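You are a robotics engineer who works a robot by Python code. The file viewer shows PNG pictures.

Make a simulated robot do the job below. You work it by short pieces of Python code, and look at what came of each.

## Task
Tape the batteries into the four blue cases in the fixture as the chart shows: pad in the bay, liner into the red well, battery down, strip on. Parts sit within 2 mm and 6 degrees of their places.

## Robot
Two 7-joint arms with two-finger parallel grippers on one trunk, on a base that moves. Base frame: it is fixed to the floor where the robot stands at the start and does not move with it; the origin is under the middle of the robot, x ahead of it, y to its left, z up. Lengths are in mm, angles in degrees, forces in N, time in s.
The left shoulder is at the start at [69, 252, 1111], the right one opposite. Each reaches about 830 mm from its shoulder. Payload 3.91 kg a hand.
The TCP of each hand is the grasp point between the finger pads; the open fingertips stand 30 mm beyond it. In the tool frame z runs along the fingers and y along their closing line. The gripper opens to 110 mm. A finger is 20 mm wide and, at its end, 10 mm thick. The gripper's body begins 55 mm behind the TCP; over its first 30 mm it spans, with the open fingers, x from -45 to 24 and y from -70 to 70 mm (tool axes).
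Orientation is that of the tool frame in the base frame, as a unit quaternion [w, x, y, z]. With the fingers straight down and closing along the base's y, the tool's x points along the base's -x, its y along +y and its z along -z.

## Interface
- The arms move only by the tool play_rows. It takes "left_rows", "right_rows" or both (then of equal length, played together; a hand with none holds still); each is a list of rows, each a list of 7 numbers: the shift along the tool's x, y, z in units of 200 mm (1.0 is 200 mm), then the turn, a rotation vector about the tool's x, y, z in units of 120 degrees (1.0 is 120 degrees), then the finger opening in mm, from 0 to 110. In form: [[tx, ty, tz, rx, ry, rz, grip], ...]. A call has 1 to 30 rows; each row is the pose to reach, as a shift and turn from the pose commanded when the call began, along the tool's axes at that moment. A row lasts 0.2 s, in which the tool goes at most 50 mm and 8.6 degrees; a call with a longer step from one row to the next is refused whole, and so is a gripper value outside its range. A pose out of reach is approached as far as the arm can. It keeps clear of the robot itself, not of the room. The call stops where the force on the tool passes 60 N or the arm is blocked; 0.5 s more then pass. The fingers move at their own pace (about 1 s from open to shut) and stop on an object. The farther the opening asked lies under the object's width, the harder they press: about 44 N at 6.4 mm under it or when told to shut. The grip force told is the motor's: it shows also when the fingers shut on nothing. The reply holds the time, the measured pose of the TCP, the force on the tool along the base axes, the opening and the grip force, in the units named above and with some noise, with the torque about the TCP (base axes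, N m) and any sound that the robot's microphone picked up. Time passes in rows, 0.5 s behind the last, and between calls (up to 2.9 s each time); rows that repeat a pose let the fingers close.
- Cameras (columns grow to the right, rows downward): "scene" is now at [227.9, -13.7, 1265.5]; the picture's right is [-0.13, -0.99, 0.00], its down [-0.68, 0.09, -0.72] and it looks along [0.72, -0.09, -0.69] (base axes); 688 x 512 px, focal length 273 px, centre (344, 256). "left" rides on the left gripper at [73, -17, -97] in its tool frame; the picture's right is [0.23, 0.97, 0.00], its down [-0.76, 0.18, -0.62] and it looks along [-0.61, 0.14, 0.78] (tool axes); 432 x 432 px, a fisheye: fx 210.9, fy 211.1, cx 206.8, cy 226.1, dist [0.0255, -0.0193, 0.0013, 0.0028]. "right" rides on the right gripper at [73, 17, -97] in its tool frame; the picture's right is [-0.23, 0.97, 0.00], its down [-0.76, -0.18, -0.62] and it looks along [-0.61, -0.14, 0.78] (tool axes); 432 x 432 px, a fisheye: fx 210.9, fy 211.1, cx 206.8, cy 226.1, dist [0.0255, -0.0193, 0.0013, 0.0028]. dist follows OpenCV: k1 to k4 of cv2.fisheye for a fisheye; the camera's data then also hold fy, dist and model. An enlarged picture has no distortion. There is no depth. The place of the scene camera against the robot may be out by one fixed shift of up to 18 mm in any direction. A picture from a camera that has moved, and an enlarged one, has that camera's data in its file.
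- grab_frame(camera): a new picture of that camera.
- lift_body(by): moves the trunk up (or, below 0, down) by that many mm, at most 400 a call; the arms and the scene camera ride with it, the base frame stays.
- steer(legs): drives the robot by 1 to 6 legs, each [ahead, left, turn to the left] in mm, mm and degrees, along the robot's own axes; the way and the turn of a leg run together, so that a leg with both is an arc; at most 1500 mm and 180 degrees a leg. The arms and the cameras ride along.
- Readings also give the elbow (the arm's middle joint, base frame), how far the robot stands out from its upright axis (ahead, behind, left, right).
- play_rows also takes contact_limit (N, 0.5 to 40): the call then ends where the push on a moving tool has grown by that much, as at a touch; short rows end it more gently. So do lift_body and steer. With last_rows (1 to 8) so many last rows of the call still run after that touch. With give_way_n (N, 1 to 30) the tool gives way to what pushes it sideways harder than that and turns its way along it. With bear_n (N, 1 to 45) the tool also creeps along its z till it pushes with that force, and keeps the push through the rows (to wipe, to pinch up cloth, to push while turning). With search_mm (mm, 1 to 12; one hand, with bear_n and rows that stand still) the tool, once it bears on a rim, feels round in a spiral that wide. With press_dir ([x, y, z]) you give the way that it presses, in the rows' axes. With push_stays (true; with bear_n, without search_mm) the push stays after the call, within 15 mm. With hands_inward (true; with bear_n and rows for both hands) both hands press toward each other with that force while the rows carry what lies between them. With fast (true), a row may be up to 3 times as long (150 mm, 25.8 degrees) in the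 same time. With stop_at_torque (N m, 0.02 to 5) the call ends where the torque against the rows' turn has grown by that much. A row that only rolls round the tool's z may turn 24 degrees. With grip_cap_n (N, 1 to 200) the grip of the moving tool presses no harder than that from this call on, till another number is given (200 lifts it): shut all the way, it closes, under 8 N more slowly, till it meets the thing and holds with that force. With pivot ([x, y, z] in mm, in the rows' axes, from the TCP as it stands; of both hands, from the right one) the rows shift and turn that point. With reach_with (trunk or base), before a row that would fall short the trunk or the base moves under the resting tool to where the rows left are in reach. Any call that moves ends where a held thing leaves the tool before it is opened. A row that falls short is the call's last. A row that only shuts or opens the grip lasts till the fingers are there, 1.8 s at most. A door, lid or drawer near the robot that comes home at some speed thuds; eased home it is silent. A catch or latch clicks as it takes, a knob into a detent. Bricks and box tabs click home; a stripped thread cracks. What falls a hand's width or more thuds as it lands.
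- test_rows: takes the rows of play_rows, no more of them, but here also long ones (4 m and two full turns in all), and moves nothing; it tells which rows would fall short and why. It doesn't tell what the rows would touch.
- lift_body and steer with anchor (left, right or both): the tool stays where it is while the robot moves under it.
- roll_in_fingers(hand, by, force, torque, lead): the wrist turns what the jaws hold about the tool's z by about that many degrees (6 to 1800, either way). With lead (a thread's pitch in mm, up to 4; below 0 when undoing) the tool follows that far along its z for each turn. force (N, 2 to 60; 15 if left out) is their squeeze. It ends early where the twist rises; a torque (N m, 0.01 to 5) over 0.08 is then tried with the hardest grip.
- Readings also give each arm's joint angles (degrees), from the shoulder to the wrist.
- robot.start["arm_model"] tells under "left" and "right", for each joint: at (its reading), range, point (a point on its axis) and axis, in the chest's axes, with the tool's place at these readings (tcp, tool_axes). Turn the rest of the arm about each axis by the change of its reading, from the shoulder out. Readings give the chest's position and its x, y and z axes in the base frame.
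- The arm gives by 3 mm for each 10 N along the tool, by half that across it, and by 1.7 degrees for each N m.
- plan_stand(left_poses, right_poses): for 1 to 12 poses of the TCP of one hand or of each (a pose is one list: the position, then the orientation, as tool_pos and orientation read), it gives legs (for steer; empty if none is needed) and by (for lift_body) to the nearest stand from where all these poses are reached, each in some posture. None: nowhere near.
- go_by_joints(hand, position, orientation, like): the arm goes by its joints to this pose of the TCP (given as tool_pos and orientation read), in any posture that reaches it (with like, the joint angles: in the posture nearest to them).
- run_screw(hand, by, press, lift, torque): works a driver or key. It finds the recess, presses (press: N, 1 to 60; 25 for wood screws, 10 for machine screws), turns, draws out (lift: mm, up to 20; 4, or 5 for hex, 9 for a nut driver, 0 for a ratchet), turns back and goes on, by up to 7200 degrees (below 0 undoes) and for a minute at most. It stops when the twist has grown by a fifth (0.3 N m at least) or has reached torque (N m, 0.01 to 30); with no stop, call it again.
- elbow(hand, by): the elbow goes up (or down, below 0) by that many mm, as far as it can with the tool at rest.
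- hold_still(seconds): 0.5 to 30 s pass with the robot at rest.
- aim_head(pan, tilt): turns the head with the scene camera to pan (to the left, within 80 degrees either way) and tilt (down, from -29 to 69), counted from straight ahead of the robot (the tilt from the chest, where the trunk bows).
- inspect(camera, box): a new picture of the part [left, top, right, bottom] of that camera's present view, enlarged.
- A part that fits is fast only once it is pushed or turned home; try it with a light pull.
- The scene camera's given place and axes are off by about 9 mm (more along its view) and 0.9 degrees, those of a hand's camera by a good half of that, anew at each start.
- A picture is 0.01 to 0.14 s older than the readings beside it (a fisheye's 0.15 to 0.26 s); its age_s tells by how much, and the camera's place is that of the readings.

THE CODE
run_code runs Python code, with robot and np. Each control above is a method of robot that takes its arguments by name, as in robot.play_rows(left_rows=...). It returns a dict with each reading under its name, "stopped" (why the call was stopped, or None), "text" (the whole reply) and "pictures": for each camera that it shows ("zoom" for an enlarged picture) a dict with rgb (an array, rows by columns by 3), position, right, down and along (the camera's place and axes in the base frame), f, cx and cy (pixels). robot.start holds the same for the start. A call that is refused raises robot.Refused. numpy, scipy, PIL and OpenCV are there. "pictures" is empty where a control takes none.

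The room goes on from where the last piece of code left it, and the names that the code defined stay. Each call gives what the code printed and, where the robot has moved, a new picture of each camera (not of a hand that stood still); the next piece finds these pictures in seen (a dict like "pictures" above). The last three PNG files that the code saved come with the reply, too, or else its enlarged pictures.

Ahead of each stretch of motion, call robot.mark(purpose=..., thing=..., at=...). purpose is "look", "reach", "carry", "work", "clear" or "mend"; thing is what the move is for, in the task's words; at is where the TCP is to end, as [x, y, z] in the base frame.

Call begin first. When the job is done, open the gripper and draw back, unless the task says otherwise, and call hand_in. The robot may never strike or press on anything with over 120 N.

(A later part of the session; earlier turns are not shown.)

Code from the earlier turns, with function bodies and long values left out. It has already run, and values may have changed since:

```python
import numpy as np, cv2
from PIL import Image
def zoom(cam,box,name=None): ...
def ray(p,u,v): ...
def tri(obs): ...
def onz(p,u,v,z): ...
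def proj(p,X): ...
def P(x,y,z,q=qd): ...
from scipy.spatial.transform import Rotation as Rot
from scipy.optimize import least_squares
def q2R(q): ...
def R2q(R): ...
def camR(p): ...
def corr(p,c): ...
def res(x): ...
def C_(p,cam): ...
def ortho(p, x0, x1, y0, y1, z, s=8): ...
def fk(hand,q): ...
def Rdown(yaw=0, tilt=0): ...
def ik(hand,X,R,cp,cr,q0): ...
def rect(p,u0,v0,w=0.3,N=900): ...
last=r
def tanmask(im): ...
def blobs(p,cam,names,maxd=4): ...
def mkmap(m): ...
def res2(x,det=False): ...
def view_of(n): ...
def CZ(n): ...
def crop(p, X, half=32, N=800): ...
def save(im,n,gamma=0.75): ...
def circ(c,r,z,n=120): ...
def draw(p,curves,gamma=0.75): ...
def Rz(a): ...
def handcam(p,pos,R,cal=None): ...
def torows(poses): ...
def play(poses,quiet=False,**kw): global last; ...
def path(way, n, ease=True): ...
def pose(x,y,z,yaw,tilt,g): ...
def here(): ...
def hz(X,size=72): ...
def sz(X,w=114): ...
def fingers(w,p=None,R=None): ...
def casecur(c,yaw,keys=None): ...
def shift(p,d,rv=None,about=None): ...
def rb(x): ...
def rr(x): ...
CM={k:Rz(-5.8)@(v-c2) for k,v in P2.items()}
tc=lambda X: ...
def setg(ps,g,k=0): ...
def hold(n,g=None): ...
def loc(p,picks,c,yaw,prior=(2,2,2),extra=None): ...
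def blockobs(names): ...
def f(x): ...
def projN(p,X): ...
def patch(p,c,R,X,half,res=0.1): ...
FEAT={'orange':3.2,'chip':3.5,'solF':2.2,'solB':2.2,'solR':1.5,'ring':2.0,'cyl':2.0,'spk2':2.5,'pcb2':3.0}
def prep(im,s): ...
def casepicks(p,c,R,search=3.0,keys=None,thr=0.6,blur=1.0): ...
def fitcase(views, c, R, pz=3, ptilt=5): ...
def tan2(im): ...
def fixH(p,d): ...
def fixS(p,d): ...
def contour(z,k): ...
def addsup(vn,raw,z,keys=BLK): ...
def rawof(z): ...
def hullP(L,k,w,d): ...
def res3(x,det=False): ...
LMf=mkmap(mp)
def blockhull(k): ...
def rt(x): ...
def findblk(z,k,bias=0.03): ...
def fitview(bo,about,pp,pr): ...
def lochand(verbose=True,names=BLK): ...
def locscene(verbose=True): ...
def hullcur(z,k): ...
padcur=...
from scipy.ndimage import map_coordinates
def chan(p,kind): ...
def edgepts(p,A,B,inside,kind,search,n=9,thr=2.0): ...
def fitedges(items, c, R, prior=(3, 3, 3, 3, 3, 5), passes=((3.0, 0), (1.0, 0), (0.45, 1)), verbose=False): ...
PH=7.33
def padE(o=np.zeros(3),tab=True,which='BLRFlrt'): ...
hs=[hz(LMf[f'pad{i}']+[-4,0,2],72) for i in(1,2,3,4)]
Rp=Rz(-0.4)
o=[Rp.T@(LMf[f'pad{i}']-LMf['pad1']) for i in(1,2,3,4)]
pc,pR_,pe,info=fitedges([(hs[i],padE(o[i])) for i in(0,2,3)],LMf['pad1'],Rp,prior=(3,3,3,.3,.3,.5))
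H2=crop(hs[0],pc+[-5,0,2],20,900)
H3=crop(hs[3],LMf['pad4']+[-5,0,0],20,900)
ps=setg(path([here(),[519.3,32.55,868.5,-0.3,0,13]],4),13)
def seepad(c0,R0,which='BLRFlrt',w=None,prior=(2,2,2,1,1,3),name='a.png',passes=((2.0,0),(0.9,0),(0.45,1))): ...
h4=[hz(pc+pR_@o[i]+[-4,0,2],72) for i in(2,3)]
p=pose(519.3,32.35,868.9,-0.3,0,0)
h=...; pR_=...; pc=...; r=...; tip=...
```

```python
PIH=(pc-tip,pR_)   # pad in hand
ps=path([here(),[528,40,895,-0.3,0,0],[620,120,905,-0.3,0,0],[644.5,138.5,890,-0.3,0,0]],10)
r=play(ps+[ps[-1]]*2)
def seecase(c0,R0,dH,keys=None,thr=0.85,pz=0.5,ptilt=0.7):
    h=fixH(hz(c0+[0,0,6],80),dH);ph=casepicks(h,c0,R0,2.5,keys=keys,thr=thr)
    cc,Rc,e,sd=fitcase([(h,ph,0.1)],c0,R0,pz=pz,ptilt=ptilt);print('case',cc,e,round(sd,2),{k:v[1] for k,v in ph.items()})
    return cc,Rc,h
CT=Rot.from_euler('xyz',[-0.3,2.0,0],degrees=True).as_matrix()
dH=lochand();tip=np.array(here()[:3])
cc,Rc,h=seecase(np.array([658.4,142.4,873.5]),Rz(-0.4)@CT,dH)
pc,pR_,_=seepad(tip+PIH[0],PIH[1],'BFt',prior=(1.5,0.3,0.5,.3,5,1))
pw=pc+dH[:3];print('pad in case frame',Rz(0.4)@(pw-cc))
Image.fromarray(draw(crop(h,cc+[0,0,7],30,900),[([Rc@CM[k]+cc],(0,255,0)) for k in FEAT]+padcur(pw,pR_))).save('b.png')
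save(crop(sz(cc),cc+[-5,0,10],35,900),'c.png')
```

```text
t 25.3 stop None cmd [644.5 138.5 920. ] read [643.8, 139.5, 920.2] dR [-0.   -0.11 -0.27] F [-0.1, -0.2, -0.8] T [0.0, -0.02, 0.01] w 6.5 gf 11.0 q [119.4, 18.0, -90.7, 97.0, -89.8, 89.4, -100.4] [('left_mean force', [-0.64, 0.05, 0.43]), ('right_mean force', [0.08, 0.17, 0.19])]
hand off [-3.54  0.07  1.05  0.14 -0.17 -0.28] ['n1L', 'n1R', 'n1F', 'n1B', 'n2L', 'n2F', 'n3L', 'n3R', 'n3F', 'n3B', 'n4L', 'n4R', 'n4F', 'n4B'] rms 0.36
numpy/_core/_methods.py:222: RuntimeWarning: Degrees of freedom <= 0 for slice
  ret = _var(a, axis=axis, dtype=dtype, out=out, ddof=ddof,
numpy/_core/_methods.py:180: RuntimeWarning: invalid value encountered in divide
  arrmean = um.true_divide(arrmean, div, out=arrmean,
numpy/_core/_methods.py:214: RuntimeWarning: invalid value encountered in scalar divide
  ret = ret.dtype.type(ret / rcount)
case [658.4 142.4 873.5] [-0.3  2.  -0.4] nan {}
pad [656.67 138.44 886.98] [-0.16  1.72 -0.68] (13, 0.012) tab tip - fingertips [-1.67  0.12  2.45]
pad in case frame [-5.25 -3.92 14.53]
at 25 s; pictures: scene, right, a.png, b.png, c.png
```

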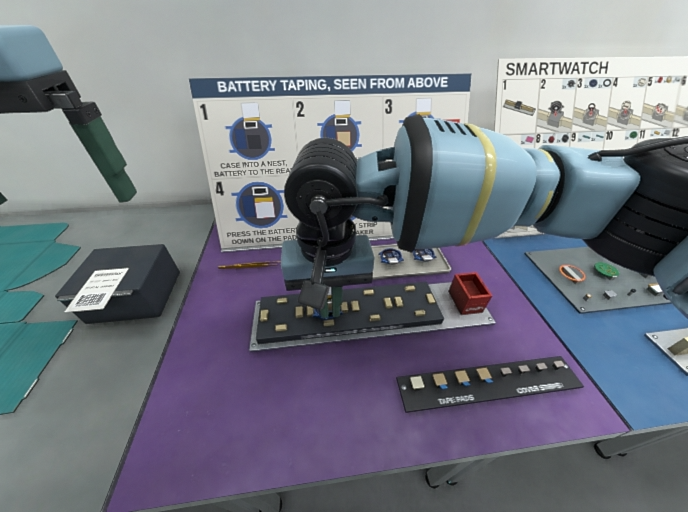

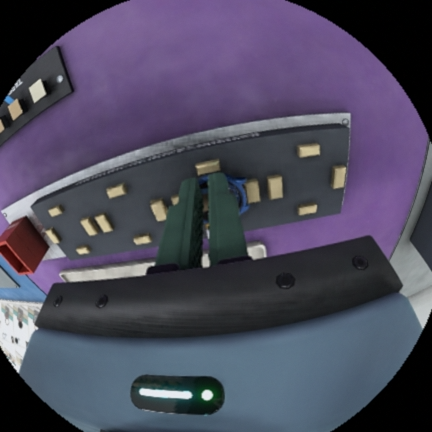

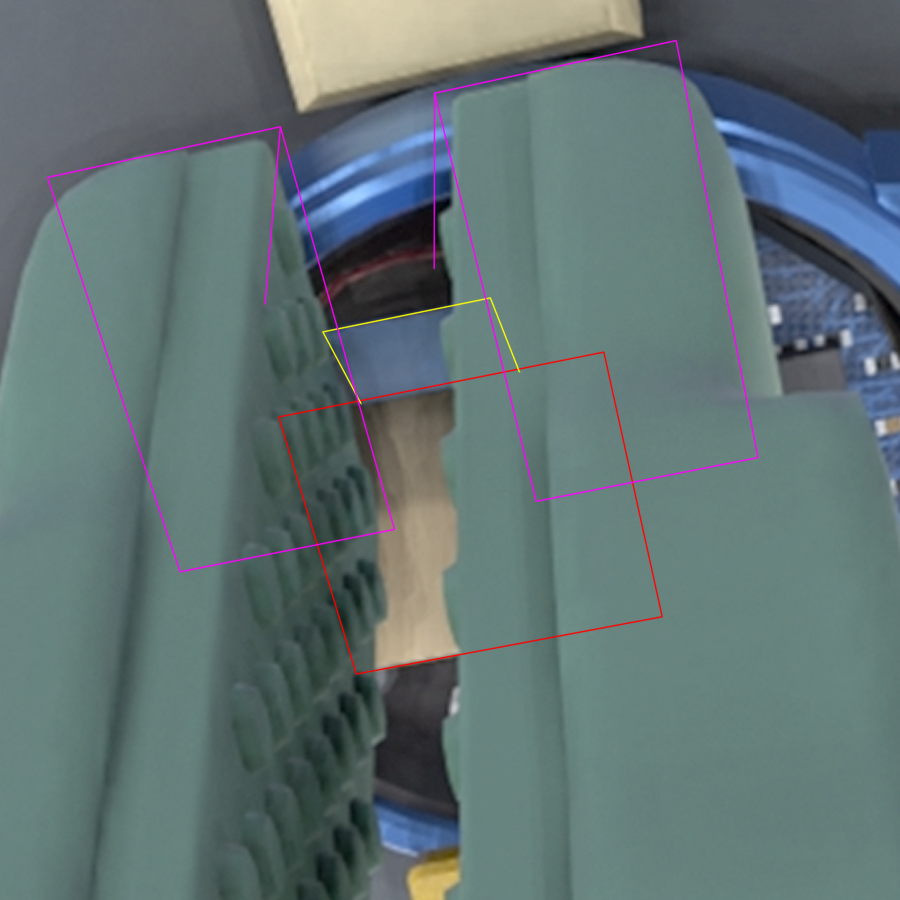

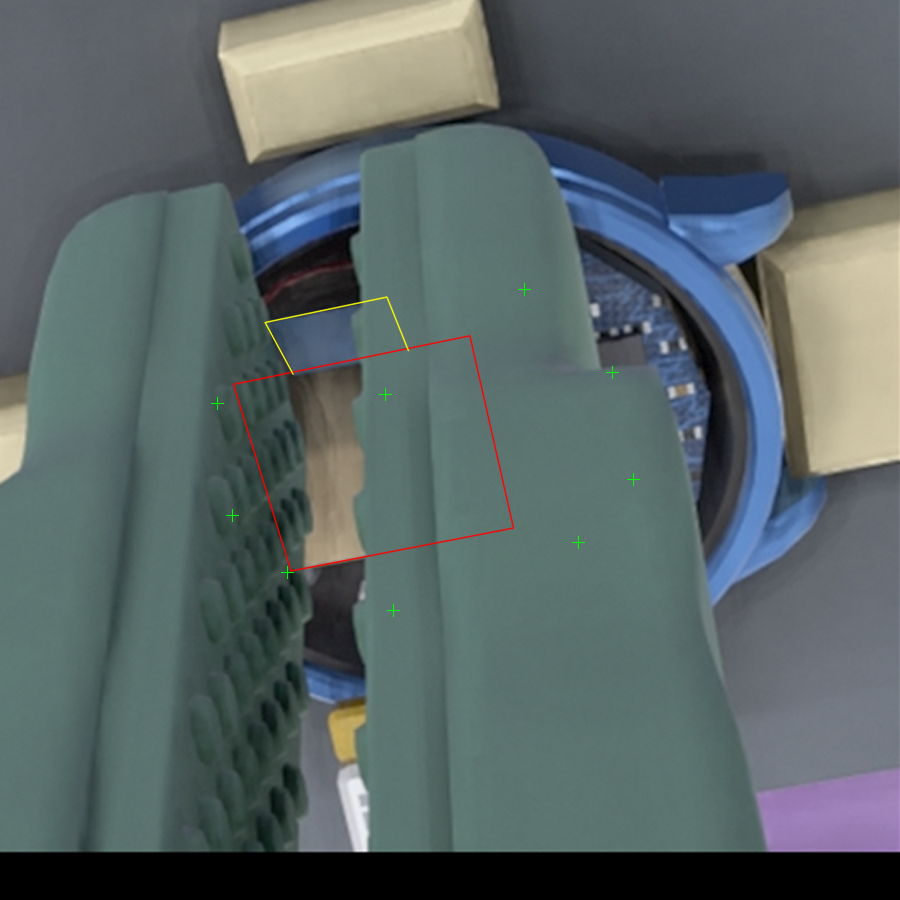

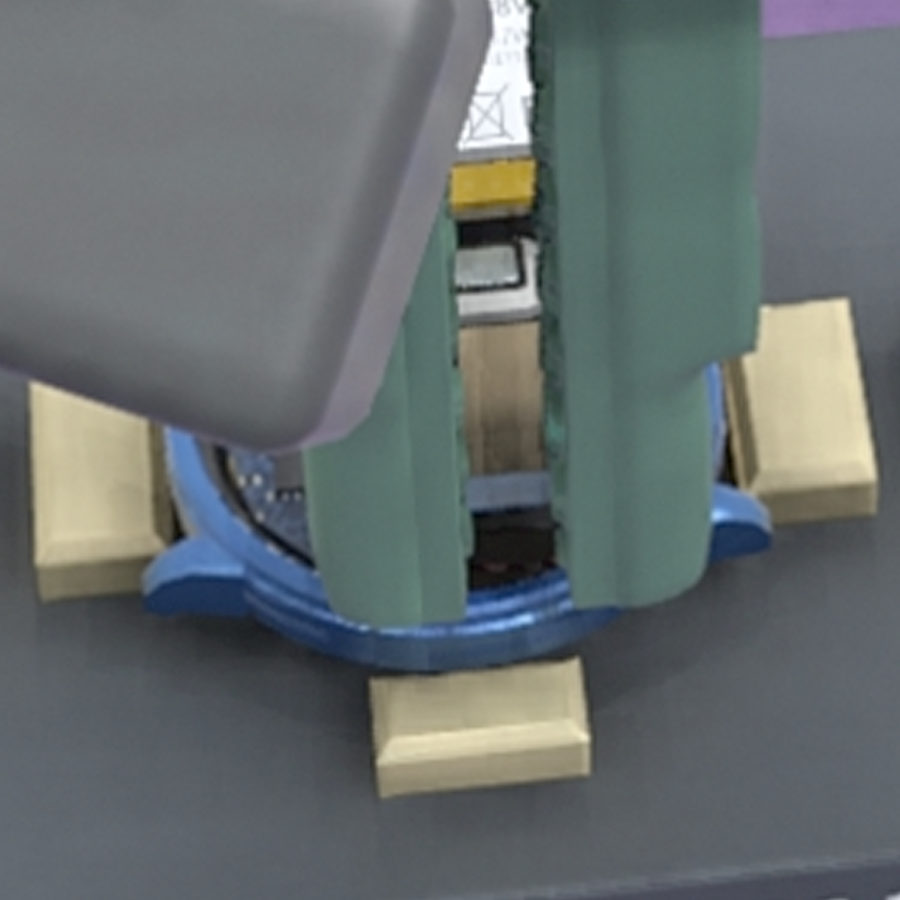

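```python
X=LMf['pad1']+[0,-14,0]
dS=locscene()
save(crop(fixS(sz(X),dS),X,35,1000),'a.png',0.9)
save(crop(fixH(hz(X),dH),X,35,1000),'b.png',0.9)
```

```text
scene off [ 0.41  0.43 -1.43 -0.05  0.   -0.02] 15 rms 0.49
at 25 s; pictures: a.png, b.png
```

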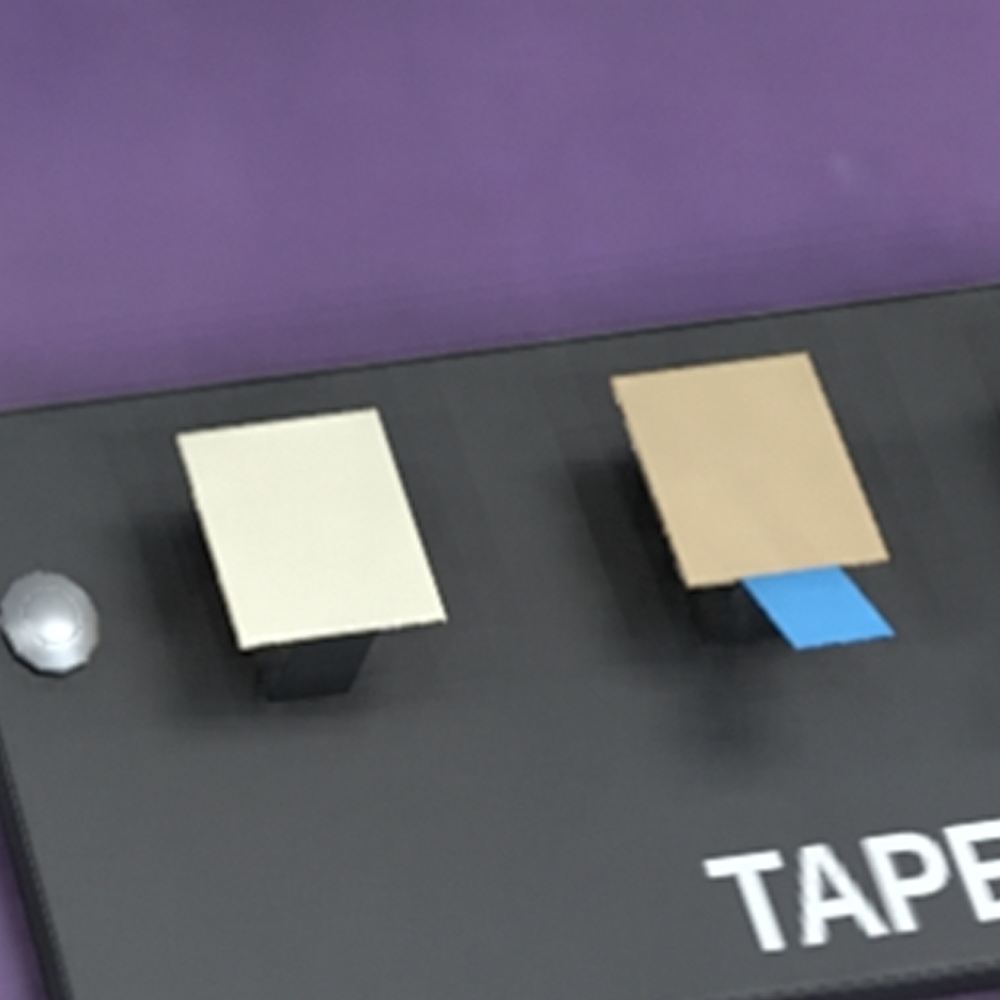

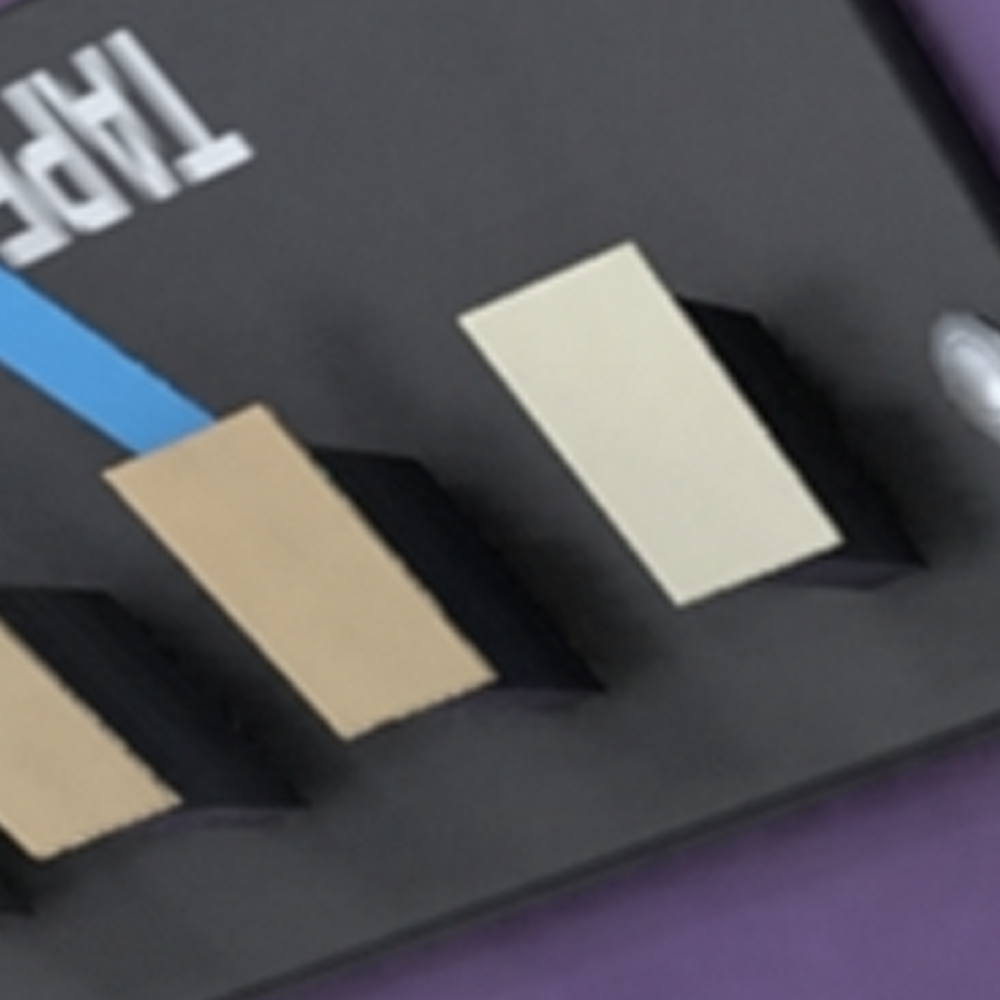

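```python
X=LMf['pad1']+[0,-14,0]
sA=fixS(sz(X),dS);hA=fixH(hz(X),dH)
def lumE(E): return [(a,b,c,'lum','lum') for a,b,c,_,_ in E]
print('bare',fitedges([(sA,lumE(padE(which='BLRF'))),(hA,lumE(padE(which='BLRF')))],LMf['pad1'],Rz(-0.4),prior=(3,3,3,.5,.5,3))[::2])
print('pad2',fitedges([(sA,lumE(padE(which='BLR'))),(hA,lumE(padE(which='BLR')))],LMf['pad2'],Rz(-0.4),prior=(3,3,3,.5,.5,3))[::2])
for nm,X,sides in(('bare',LMf['pad1'],'BLRF'),('pad2',LMf['pad2'],'BLR')):
    c_,R_,_,_=fitedges([(sA,lumE(padE(which=sides)))],X,Rz(-0.4),prior=(3,3,.01,.01,.01,3))
    for k in sides:
        A,B,I=[R_@v+c_ for v in padE(which=k)[0][:3]];pts_,sp=edgepts(sA,A,B,I,'lum',0.8)
        print(nm,k,np.mean([R_.T@(onz(sA,*uv,c_[2])-c_) for uv in pts_],0))
```

```text
bare (array([529.19,  32.55, 867.92]), array([-0.47,  0.17, -0.37]))
pad2 (array([528.97,   0.6 , 867.92]), array([-0.77, -0.07, -0.25]))
bare B [7.3  0.02 0.  ]
bare L [-0.08  7.33 -0.  ]
bare R [-0.09 -7.33  0.  ]
bare F [-7.3   0.01 -0.  ]
pad2 B [7.33 0.01 0.  ]
pad2 L [-0.08  7.33 -0.  ]
pad2 R [-0.08 -7.32  0.  ]
at 25 s; pictures: 215_zoom.png, 216_zoom.png
```

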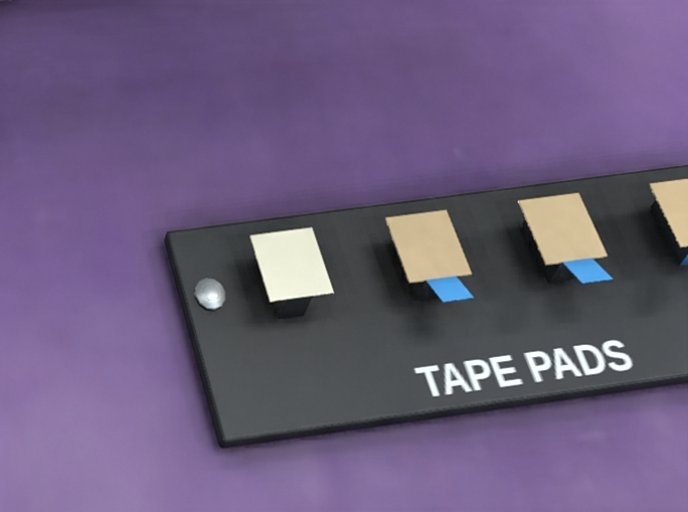

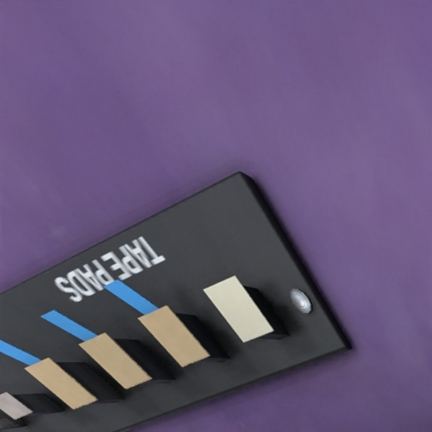

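```python
robot.mark(purpose='mend',thing='lay the peeled liner back on its pad',at=[519.3,32.4,899])
ps=path([here(),[620,120,903,-0.3,0,0],[535,45,893,-0.3,0,0],[519.3,32.35,872,-0.3,0,0]],10)
r=play(ps+[ps[-1]]*2)
PO=[Rz(0.4)@(LMf[f'pad{i}']-LMf['pad1']) for i in(1,2,3,4)]
STR=None
def loccard(c0,ids,which='BLRFlrt'):
    hs=[hz(c0+Rz(-0.3)@PO[i]+[-4,0,2],72) for i in ids]
    out=fitedges([(h,padE(PO[i],which=which)) for h,i in zip(hs,ids)],c0,Rz(-0.25),prior=(3,3,3,.15,.25,.3),passes=((2.5,0),(0.9,0),(0.45,1)))
    print('card: pad1 place',out[0],out[2],out[3]);return out[0],out[1]
c1,R1=loccard(np.array([531.6,32.3,866.2]),(2,3))
tip=np.array(here()[:3]);pc,pR_,_=seepad(tip+PIH[0],PIH[1],'BFt',prior=(1.5,0.3,0.3,.3,5,1))
print('liner - place',pc-c1)
```

```text
t 27.8 stop None cmd [519.3   32.35 902.  ] read [519.6, 32.9, 902.4] dR [ 0.11 -0.11 -0.27] F [0.2, 0.3, 0.1] T [-0.02, 0.02, -0.06] w 6.5 gf 10.8 q [117.6, 40.4, -92.3, 133.0, -93.1, 88.3, -86.8] [('left_mean force', [-0.14, -0.12, 0.22]), ('right_mean force', [0.28, 0.19, -0.03])]
card: pad1 place [531.67  31.77 866.42] [-0.13  0.48 -0.17] (126, 0.042)
pad [531.42  32.29 869.04] [-0.17  2.21 -0.59] (11, 0.012) tab tip - fingertips [-1.67  0.1   2.63]
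liner - place [-0.24  0.52  2.63]
at 28 s; pictures: scene, right, a.png
```

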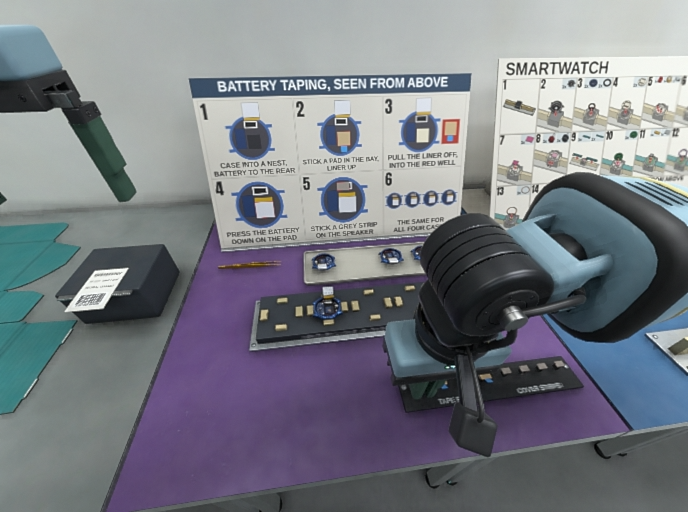

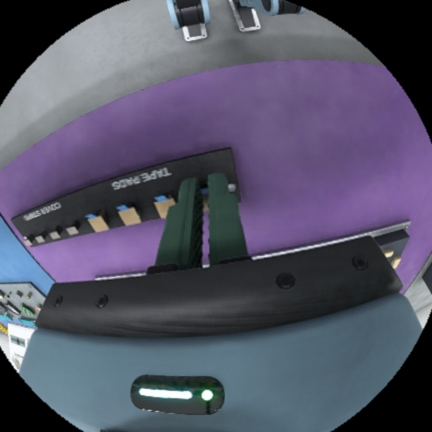

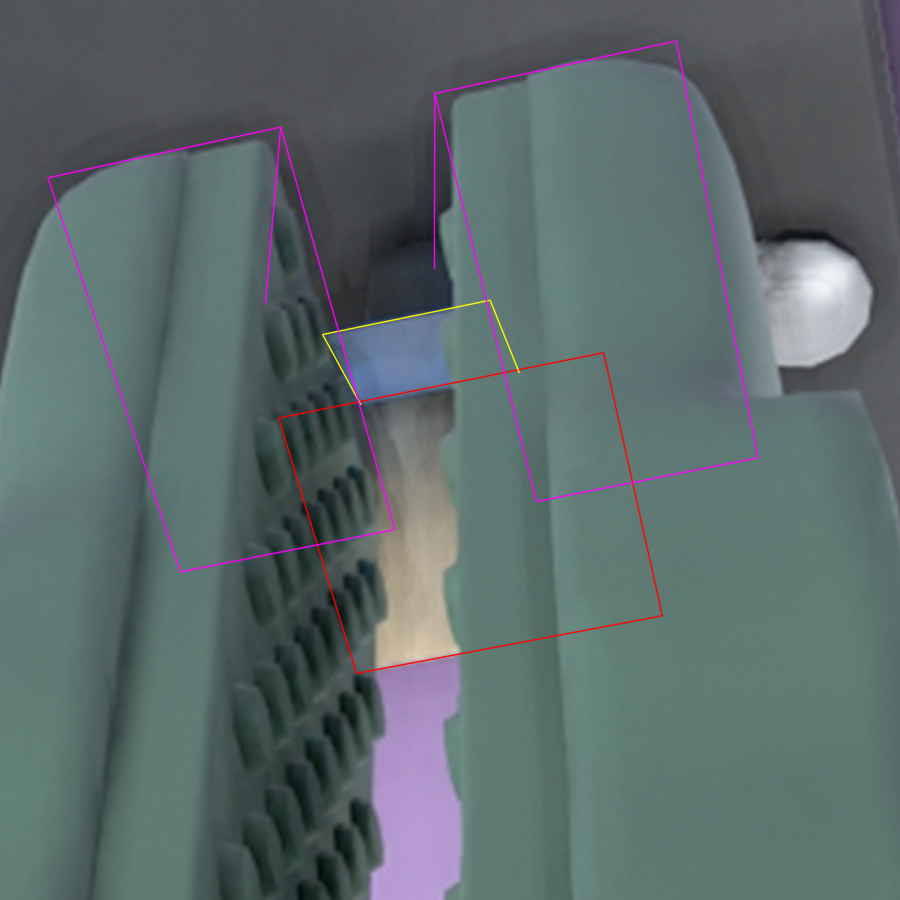

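```python
ps=[pose(519.5,31.9,z,-0.3,0,0) for z in(870.6,869.7,869.2,869.2,869.2)]
r=play(ps)
c1,R1=loccard(c1,(2,3))
tip=np.array(here()[:3]);pc,pR_,h=seepad(tip+PIH[0],PIH[1],'BFt',prior=(1.5,0.3,0.3,.3,5,1))
print('liner - place',pc-c1)
save(crop(h,pc+[-2,0,0],14,900),'b.png',0.6)
```

```text
t 28.9 stop None cmd [519.5  31.9 899.2] read [518.3, 31.8, 900.8] dR [-0.   -0.11 -0.27] F [-0.6, -0.3, 0.8] T [0.0, -0.02, 0.05] w 6.5 gf 10.7 q [117.3, 40.5, -92.5, 133.0, -93.6, 88.2, -86.9] [('left_mean force', [-0.17, -0.07, -0.02]), ('right_mean force', [-0.68, 0.46, 0.8])]
card: pad1 place [531.98  32.22 866.26] [-0.16  0.43 -0.04] (126, 0.042)
pad [532.11  31.84 866.24] [-0.16  1.01 -0.49] (12, 0.013) tab tip - fingertips [-1.3   0.08  2.33]
liner - place [ 0.13 -0.38 -0.02]
at 29 s; pictures: scene, a.png, b.png
```

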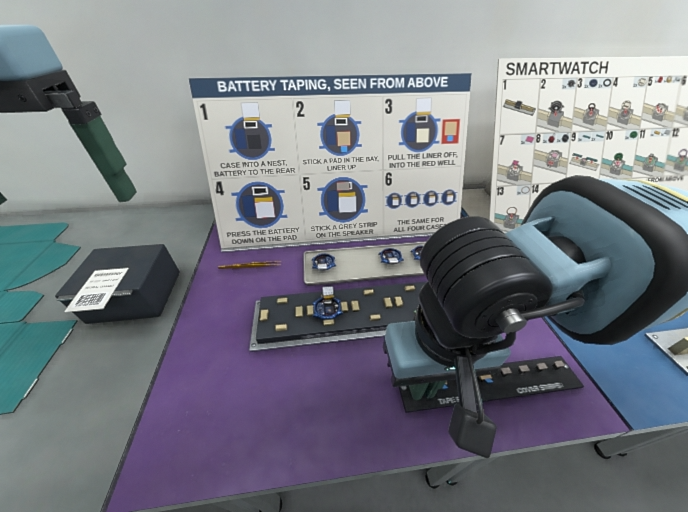

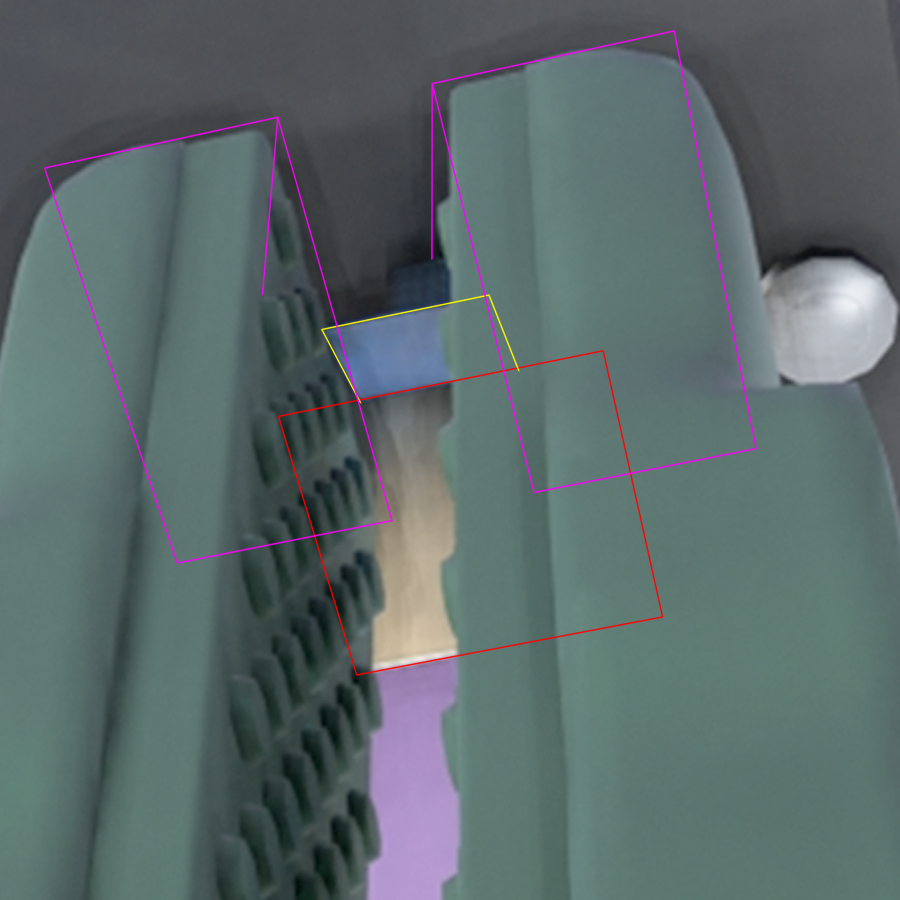

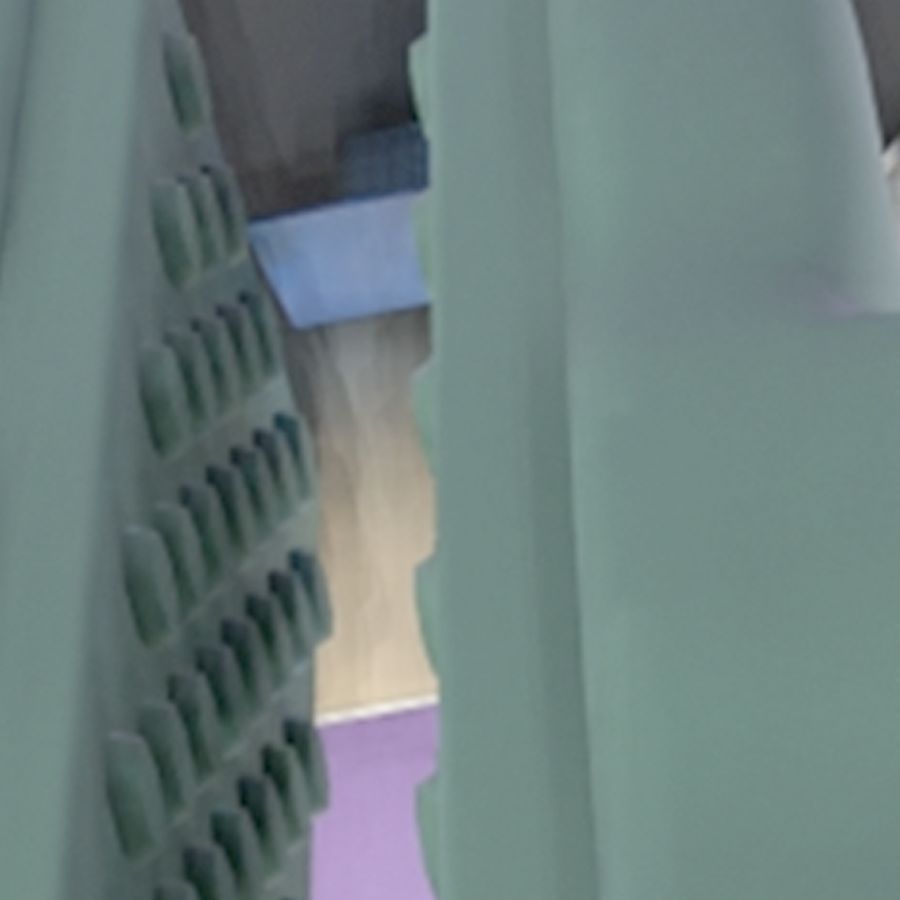

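```python
p=pose(519.6,32.1,869.3,-0.3,0,21)
r=play([p,p],quiet=True)
robot.mark(purpose='reach',thing='tape pad with its liner, by the side edges',at=[532,32.2,895.5])
ps=setg(path([here(),[526,32.2,869.3,-0.3,0,21],[532,32.2,865.6,-0.3,0,21]],4),21)
r=play(ps+[ps[-1]]*2)
c1,R1=loccard(c1,(2,3))
pc,pR_,h=seepad(c1,R1,'BLRFlrt',prior=(1.5,1,0.5,1,2,2))
tip=np.array(here()[:3]);print('liner - place',pc-c1,'liner - tips',pc-tip)
save(crop(h,pc+[-2,0,0],14,900),'b.png',0.8)
```

```text
t 31.0 stop None cmd [532.   32.2 895.6] read [530.3, 32.5, 896.0] dR [-0.   -0.11 -0.27] F [0.0, -0.5, 0.1] T [-0.01, -0.01, 0.02] w 21.2 gf 0.0 q [117.6, 40.2, -93.6, 130.4, -93.8, 87.2, -89.2] [('left_mean force', [0.13, -0.34, -0.49]), ('right_mean force', [-0.18, 0.28, 0.01])]
card: pad1 place [531.49  32.29 866.  ] [-0.1   0.44 -0.18] (126, 0.039)
pad [531.33  31.74 865.99] [-0.25 -0.63 -0.66] (54, 0.016) tab tip - fingertips [-14.73  -0.28   5.28]
liner - place [-0.16 -0.55 -0.01] liner - tips [-0.67 -0.46  0.39]
at 31 s; pictures: scene, right, a.png, b.png
```

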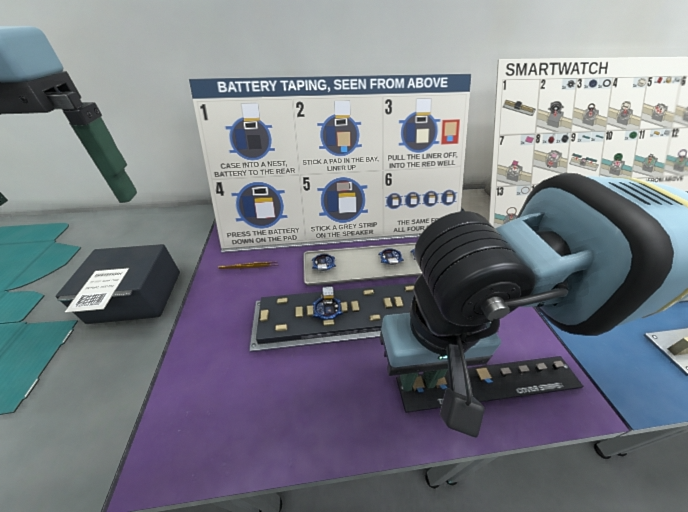

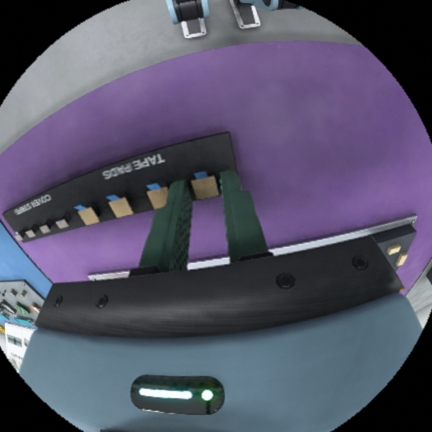

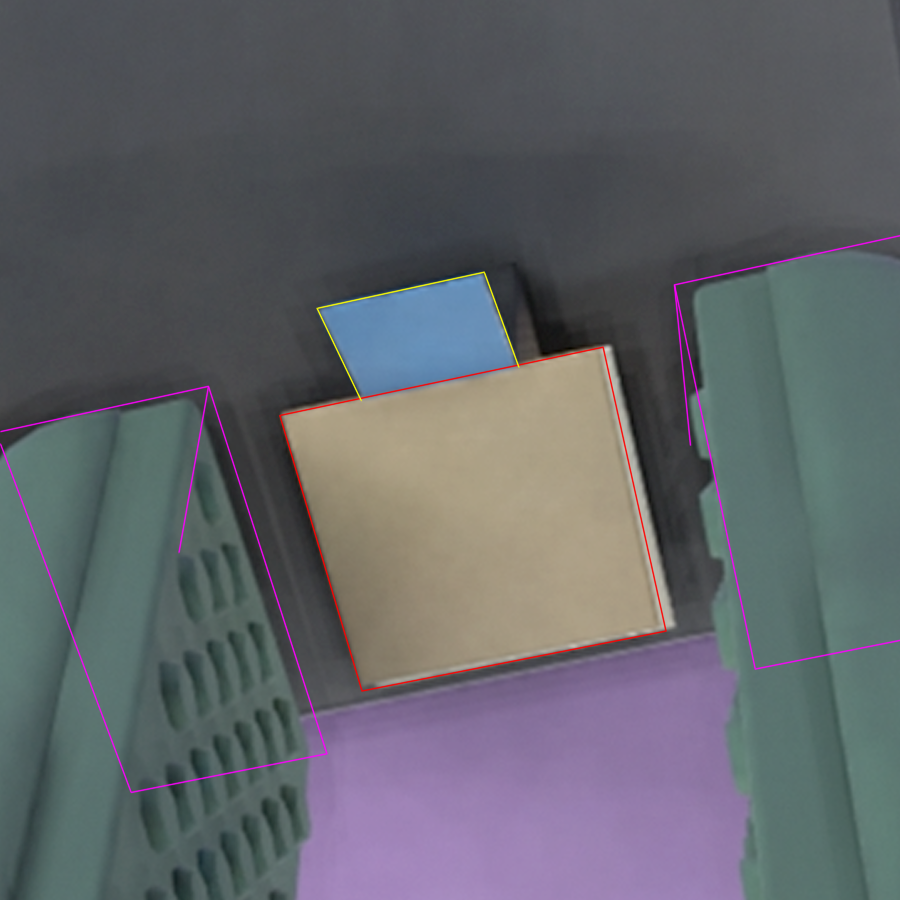

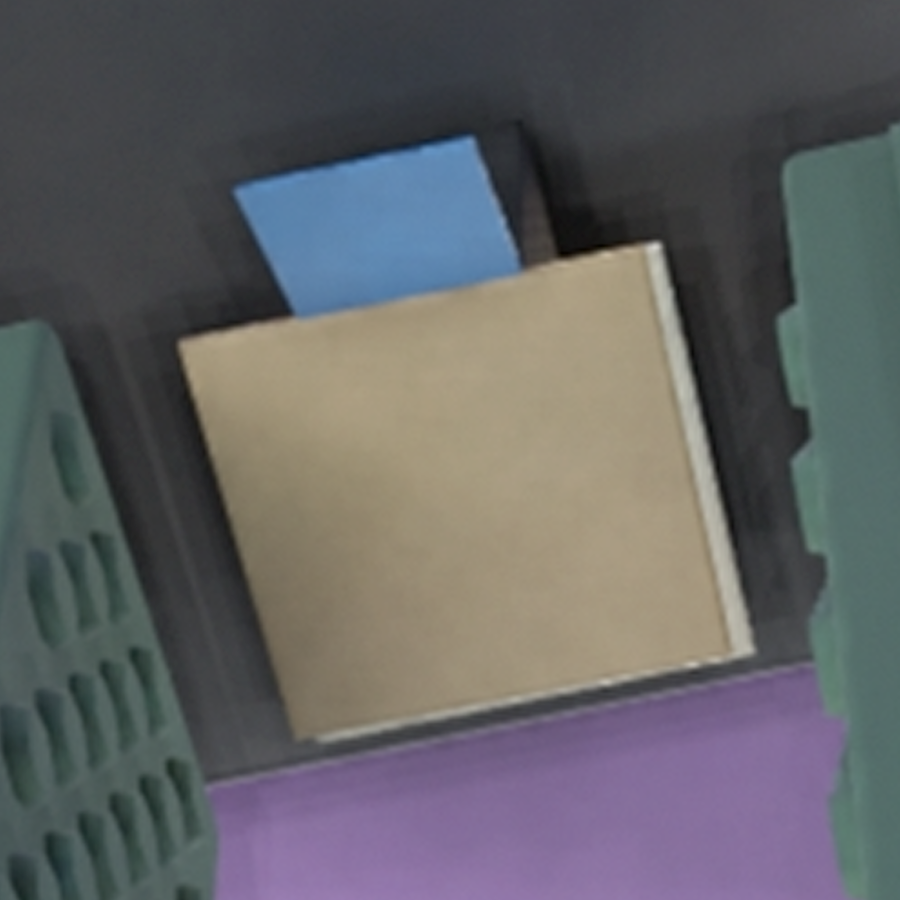

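```python
p=pose(532,32.25,864.7,-0.3,0,21);q=(p[0],p[1],0.)
r=play([p,q,q],grip_cap_n=10)
if 13<r['right_gripper_width']<15.6:
    robot.mark(purpose='carry',thing='tape pad with its liner into the bay of the second case',at=[657,138.5,913])
    r=play([pose(532,32.25,864.7+dz,-0.3,0,0) for dz in(1,3,6,10,12,12)])
    tip=np.array(here()[:3])
    pc,pR_,h=seepad(tip+[-0.6,0,1.3],R1,'BFlrt',prior=(1.5,0.5,0.5,1,3,2))
    print('pad - tips',pc-tip)
    save(crop(h,pc+[-2,0,-3],18,900),'b.png',0.7)
    save(crop(sz(c1),c1,30,900),'c.png',0.7)
```

```text
t 32.3 stop None cmd [532.    32.25 894.7 ] read [530.5, 32.8, 894.7] dR [-0.   -0.11 -0.27] F [0.6, -0.6, 0.0] T [0.01, 0.04, 0.02] w 14.1 gf 8.7 q [117.5, 40.2, -93.7, 130.4, -94.0, 87.2, -89.1] [('left_mean force', [0.4, -0.53, -0.32]), ('right_mean force', [-0.14, 0.16, 0.06])]
t 33.6 stop None cmd [532.    32.25 906.7 ] read [530.8, 32.3, 907.2] dR [-0.   -0.11 -0.27] F [0.3, 0.1, 0.0] T [-0.02, 0.02, -0.04] w 14.1 gf 8.5 q [118.6, 40.3, -92.5, 130.6, -92.2, 88.1, -89.1] []
pad [531.53  32.3  878.02] [ 0.5  -1.02  0.41] (44, 0.014) tab tip - fingertips [-14.56  -0.09   6.12]
pad - tips [-0.47  0.05  1.32]
at 34 s; pictures: scene, right, a.png, b.png, c.png
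```

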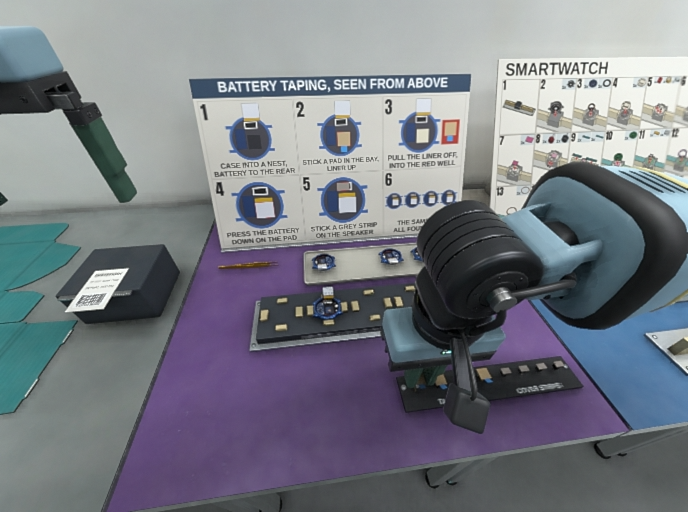

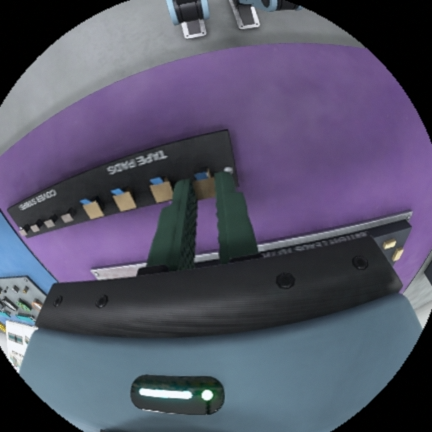

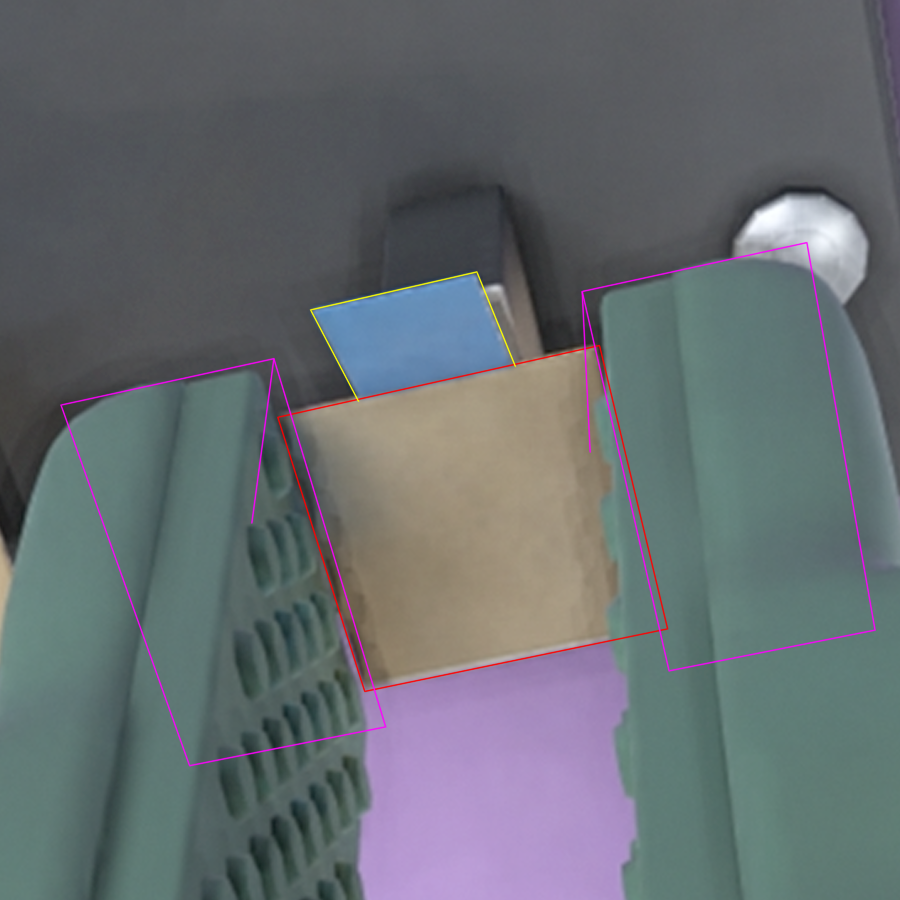

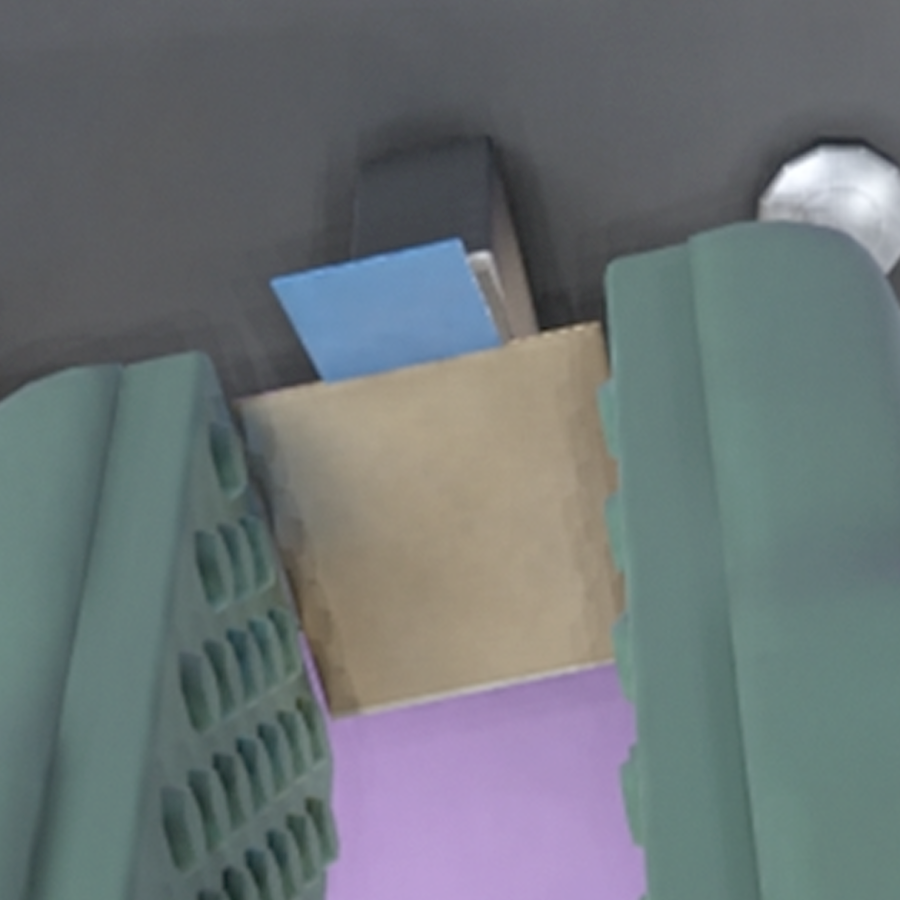

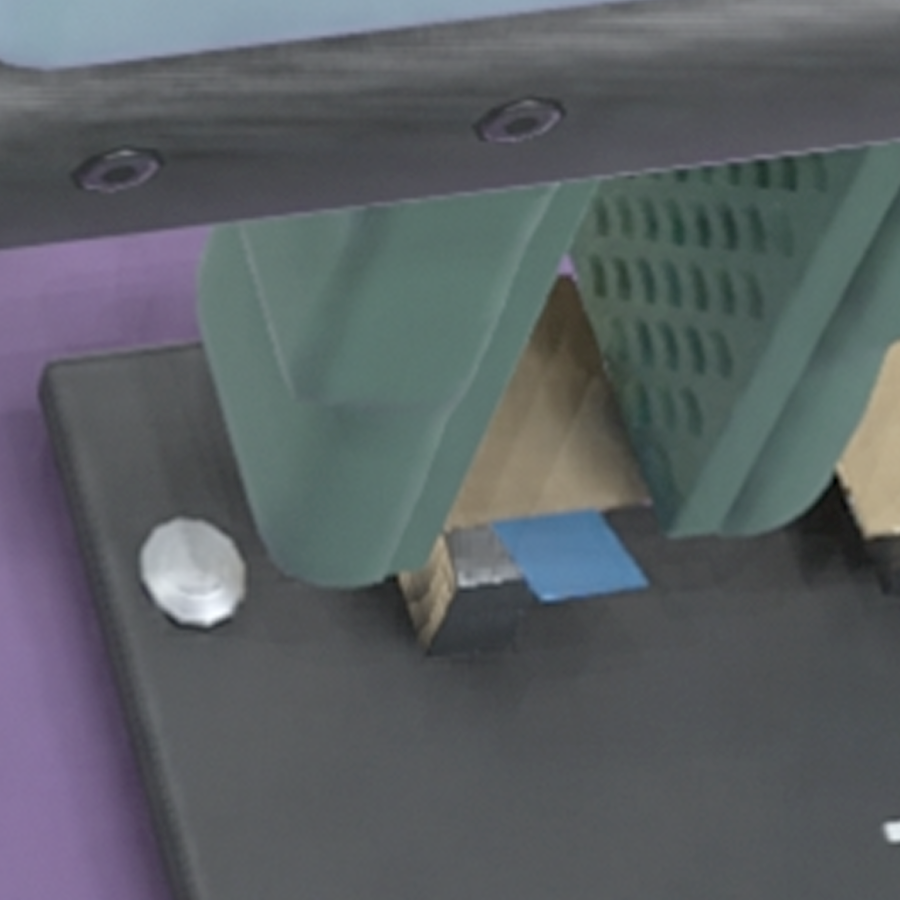

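```python
PIH=(pc-tip,pR_)
ps=path([here(),[545,45,897,-0.3,0,0],[632,120,903,-0.3,0,0],[657.9,138.4,887,-0.3,0,0]],10)
r=play(ps+[ps[-1]]*2)
dH=lochand();tip=np.array(here()[:3])
pc,pR_,_=seepad(tip+PIH[0],PIH[1],'BFlrt',prior=(1.5,0.3,0.3,.5,3,1))
c0=np.array([658.4,142.4,873.5]);h=fixH(hz(c0+[0,0,6],80),dH)
pw=pc+dH[:3];print('pad in case frame',Rz(0.4)@(pw-c0))
H2=crop(h,c0+[0,0,7],30,900)
Image.fromarray(draw(H2,casecur(c0,-0.4,list(FEAT)+['lugFL','lugFR'])+padcur(pw,pR_))).save('b.png')
```

```text
t 36.2 stop None cmd [657.9 138.4 917. ] read [656.4, 138.7, 916.5] dR [-0.   -0.11 -0.27] F [-0.8, 1.0, 0.7] T [-0.02, 0.04, -0.02] w 14.1 gf 8.5 q [119.5, 17.4, -91.1, 93.9, -89.7, 88.9, -103.0] [('left_mean force', [0.01, 0.09, -0.17]), ('right_mean force', [-0.16, 0.24, -0.39])]
hand off [-2.92 -0.51  1.57  0.13 -0.1  -0.2 ] ['n1L', 'n1R', 'n1F', 'n1B', 'n2L', 'n2F', 'n3L', 'n3R', 'n3F', 'n3B', 'n4L', 'n4R', 'n4F', 'n4B'] rms 0.33
pad [657.41 138.45 888.33] [ 0.61 -1.02  0.48] (44, 0.012) tab tip - fingertips [-14.58  -0.12   6.13]
pad in case frame [-3.88 -4.48 16.39]
at 36 s; pictures: scene, right, a.png, b.png
```

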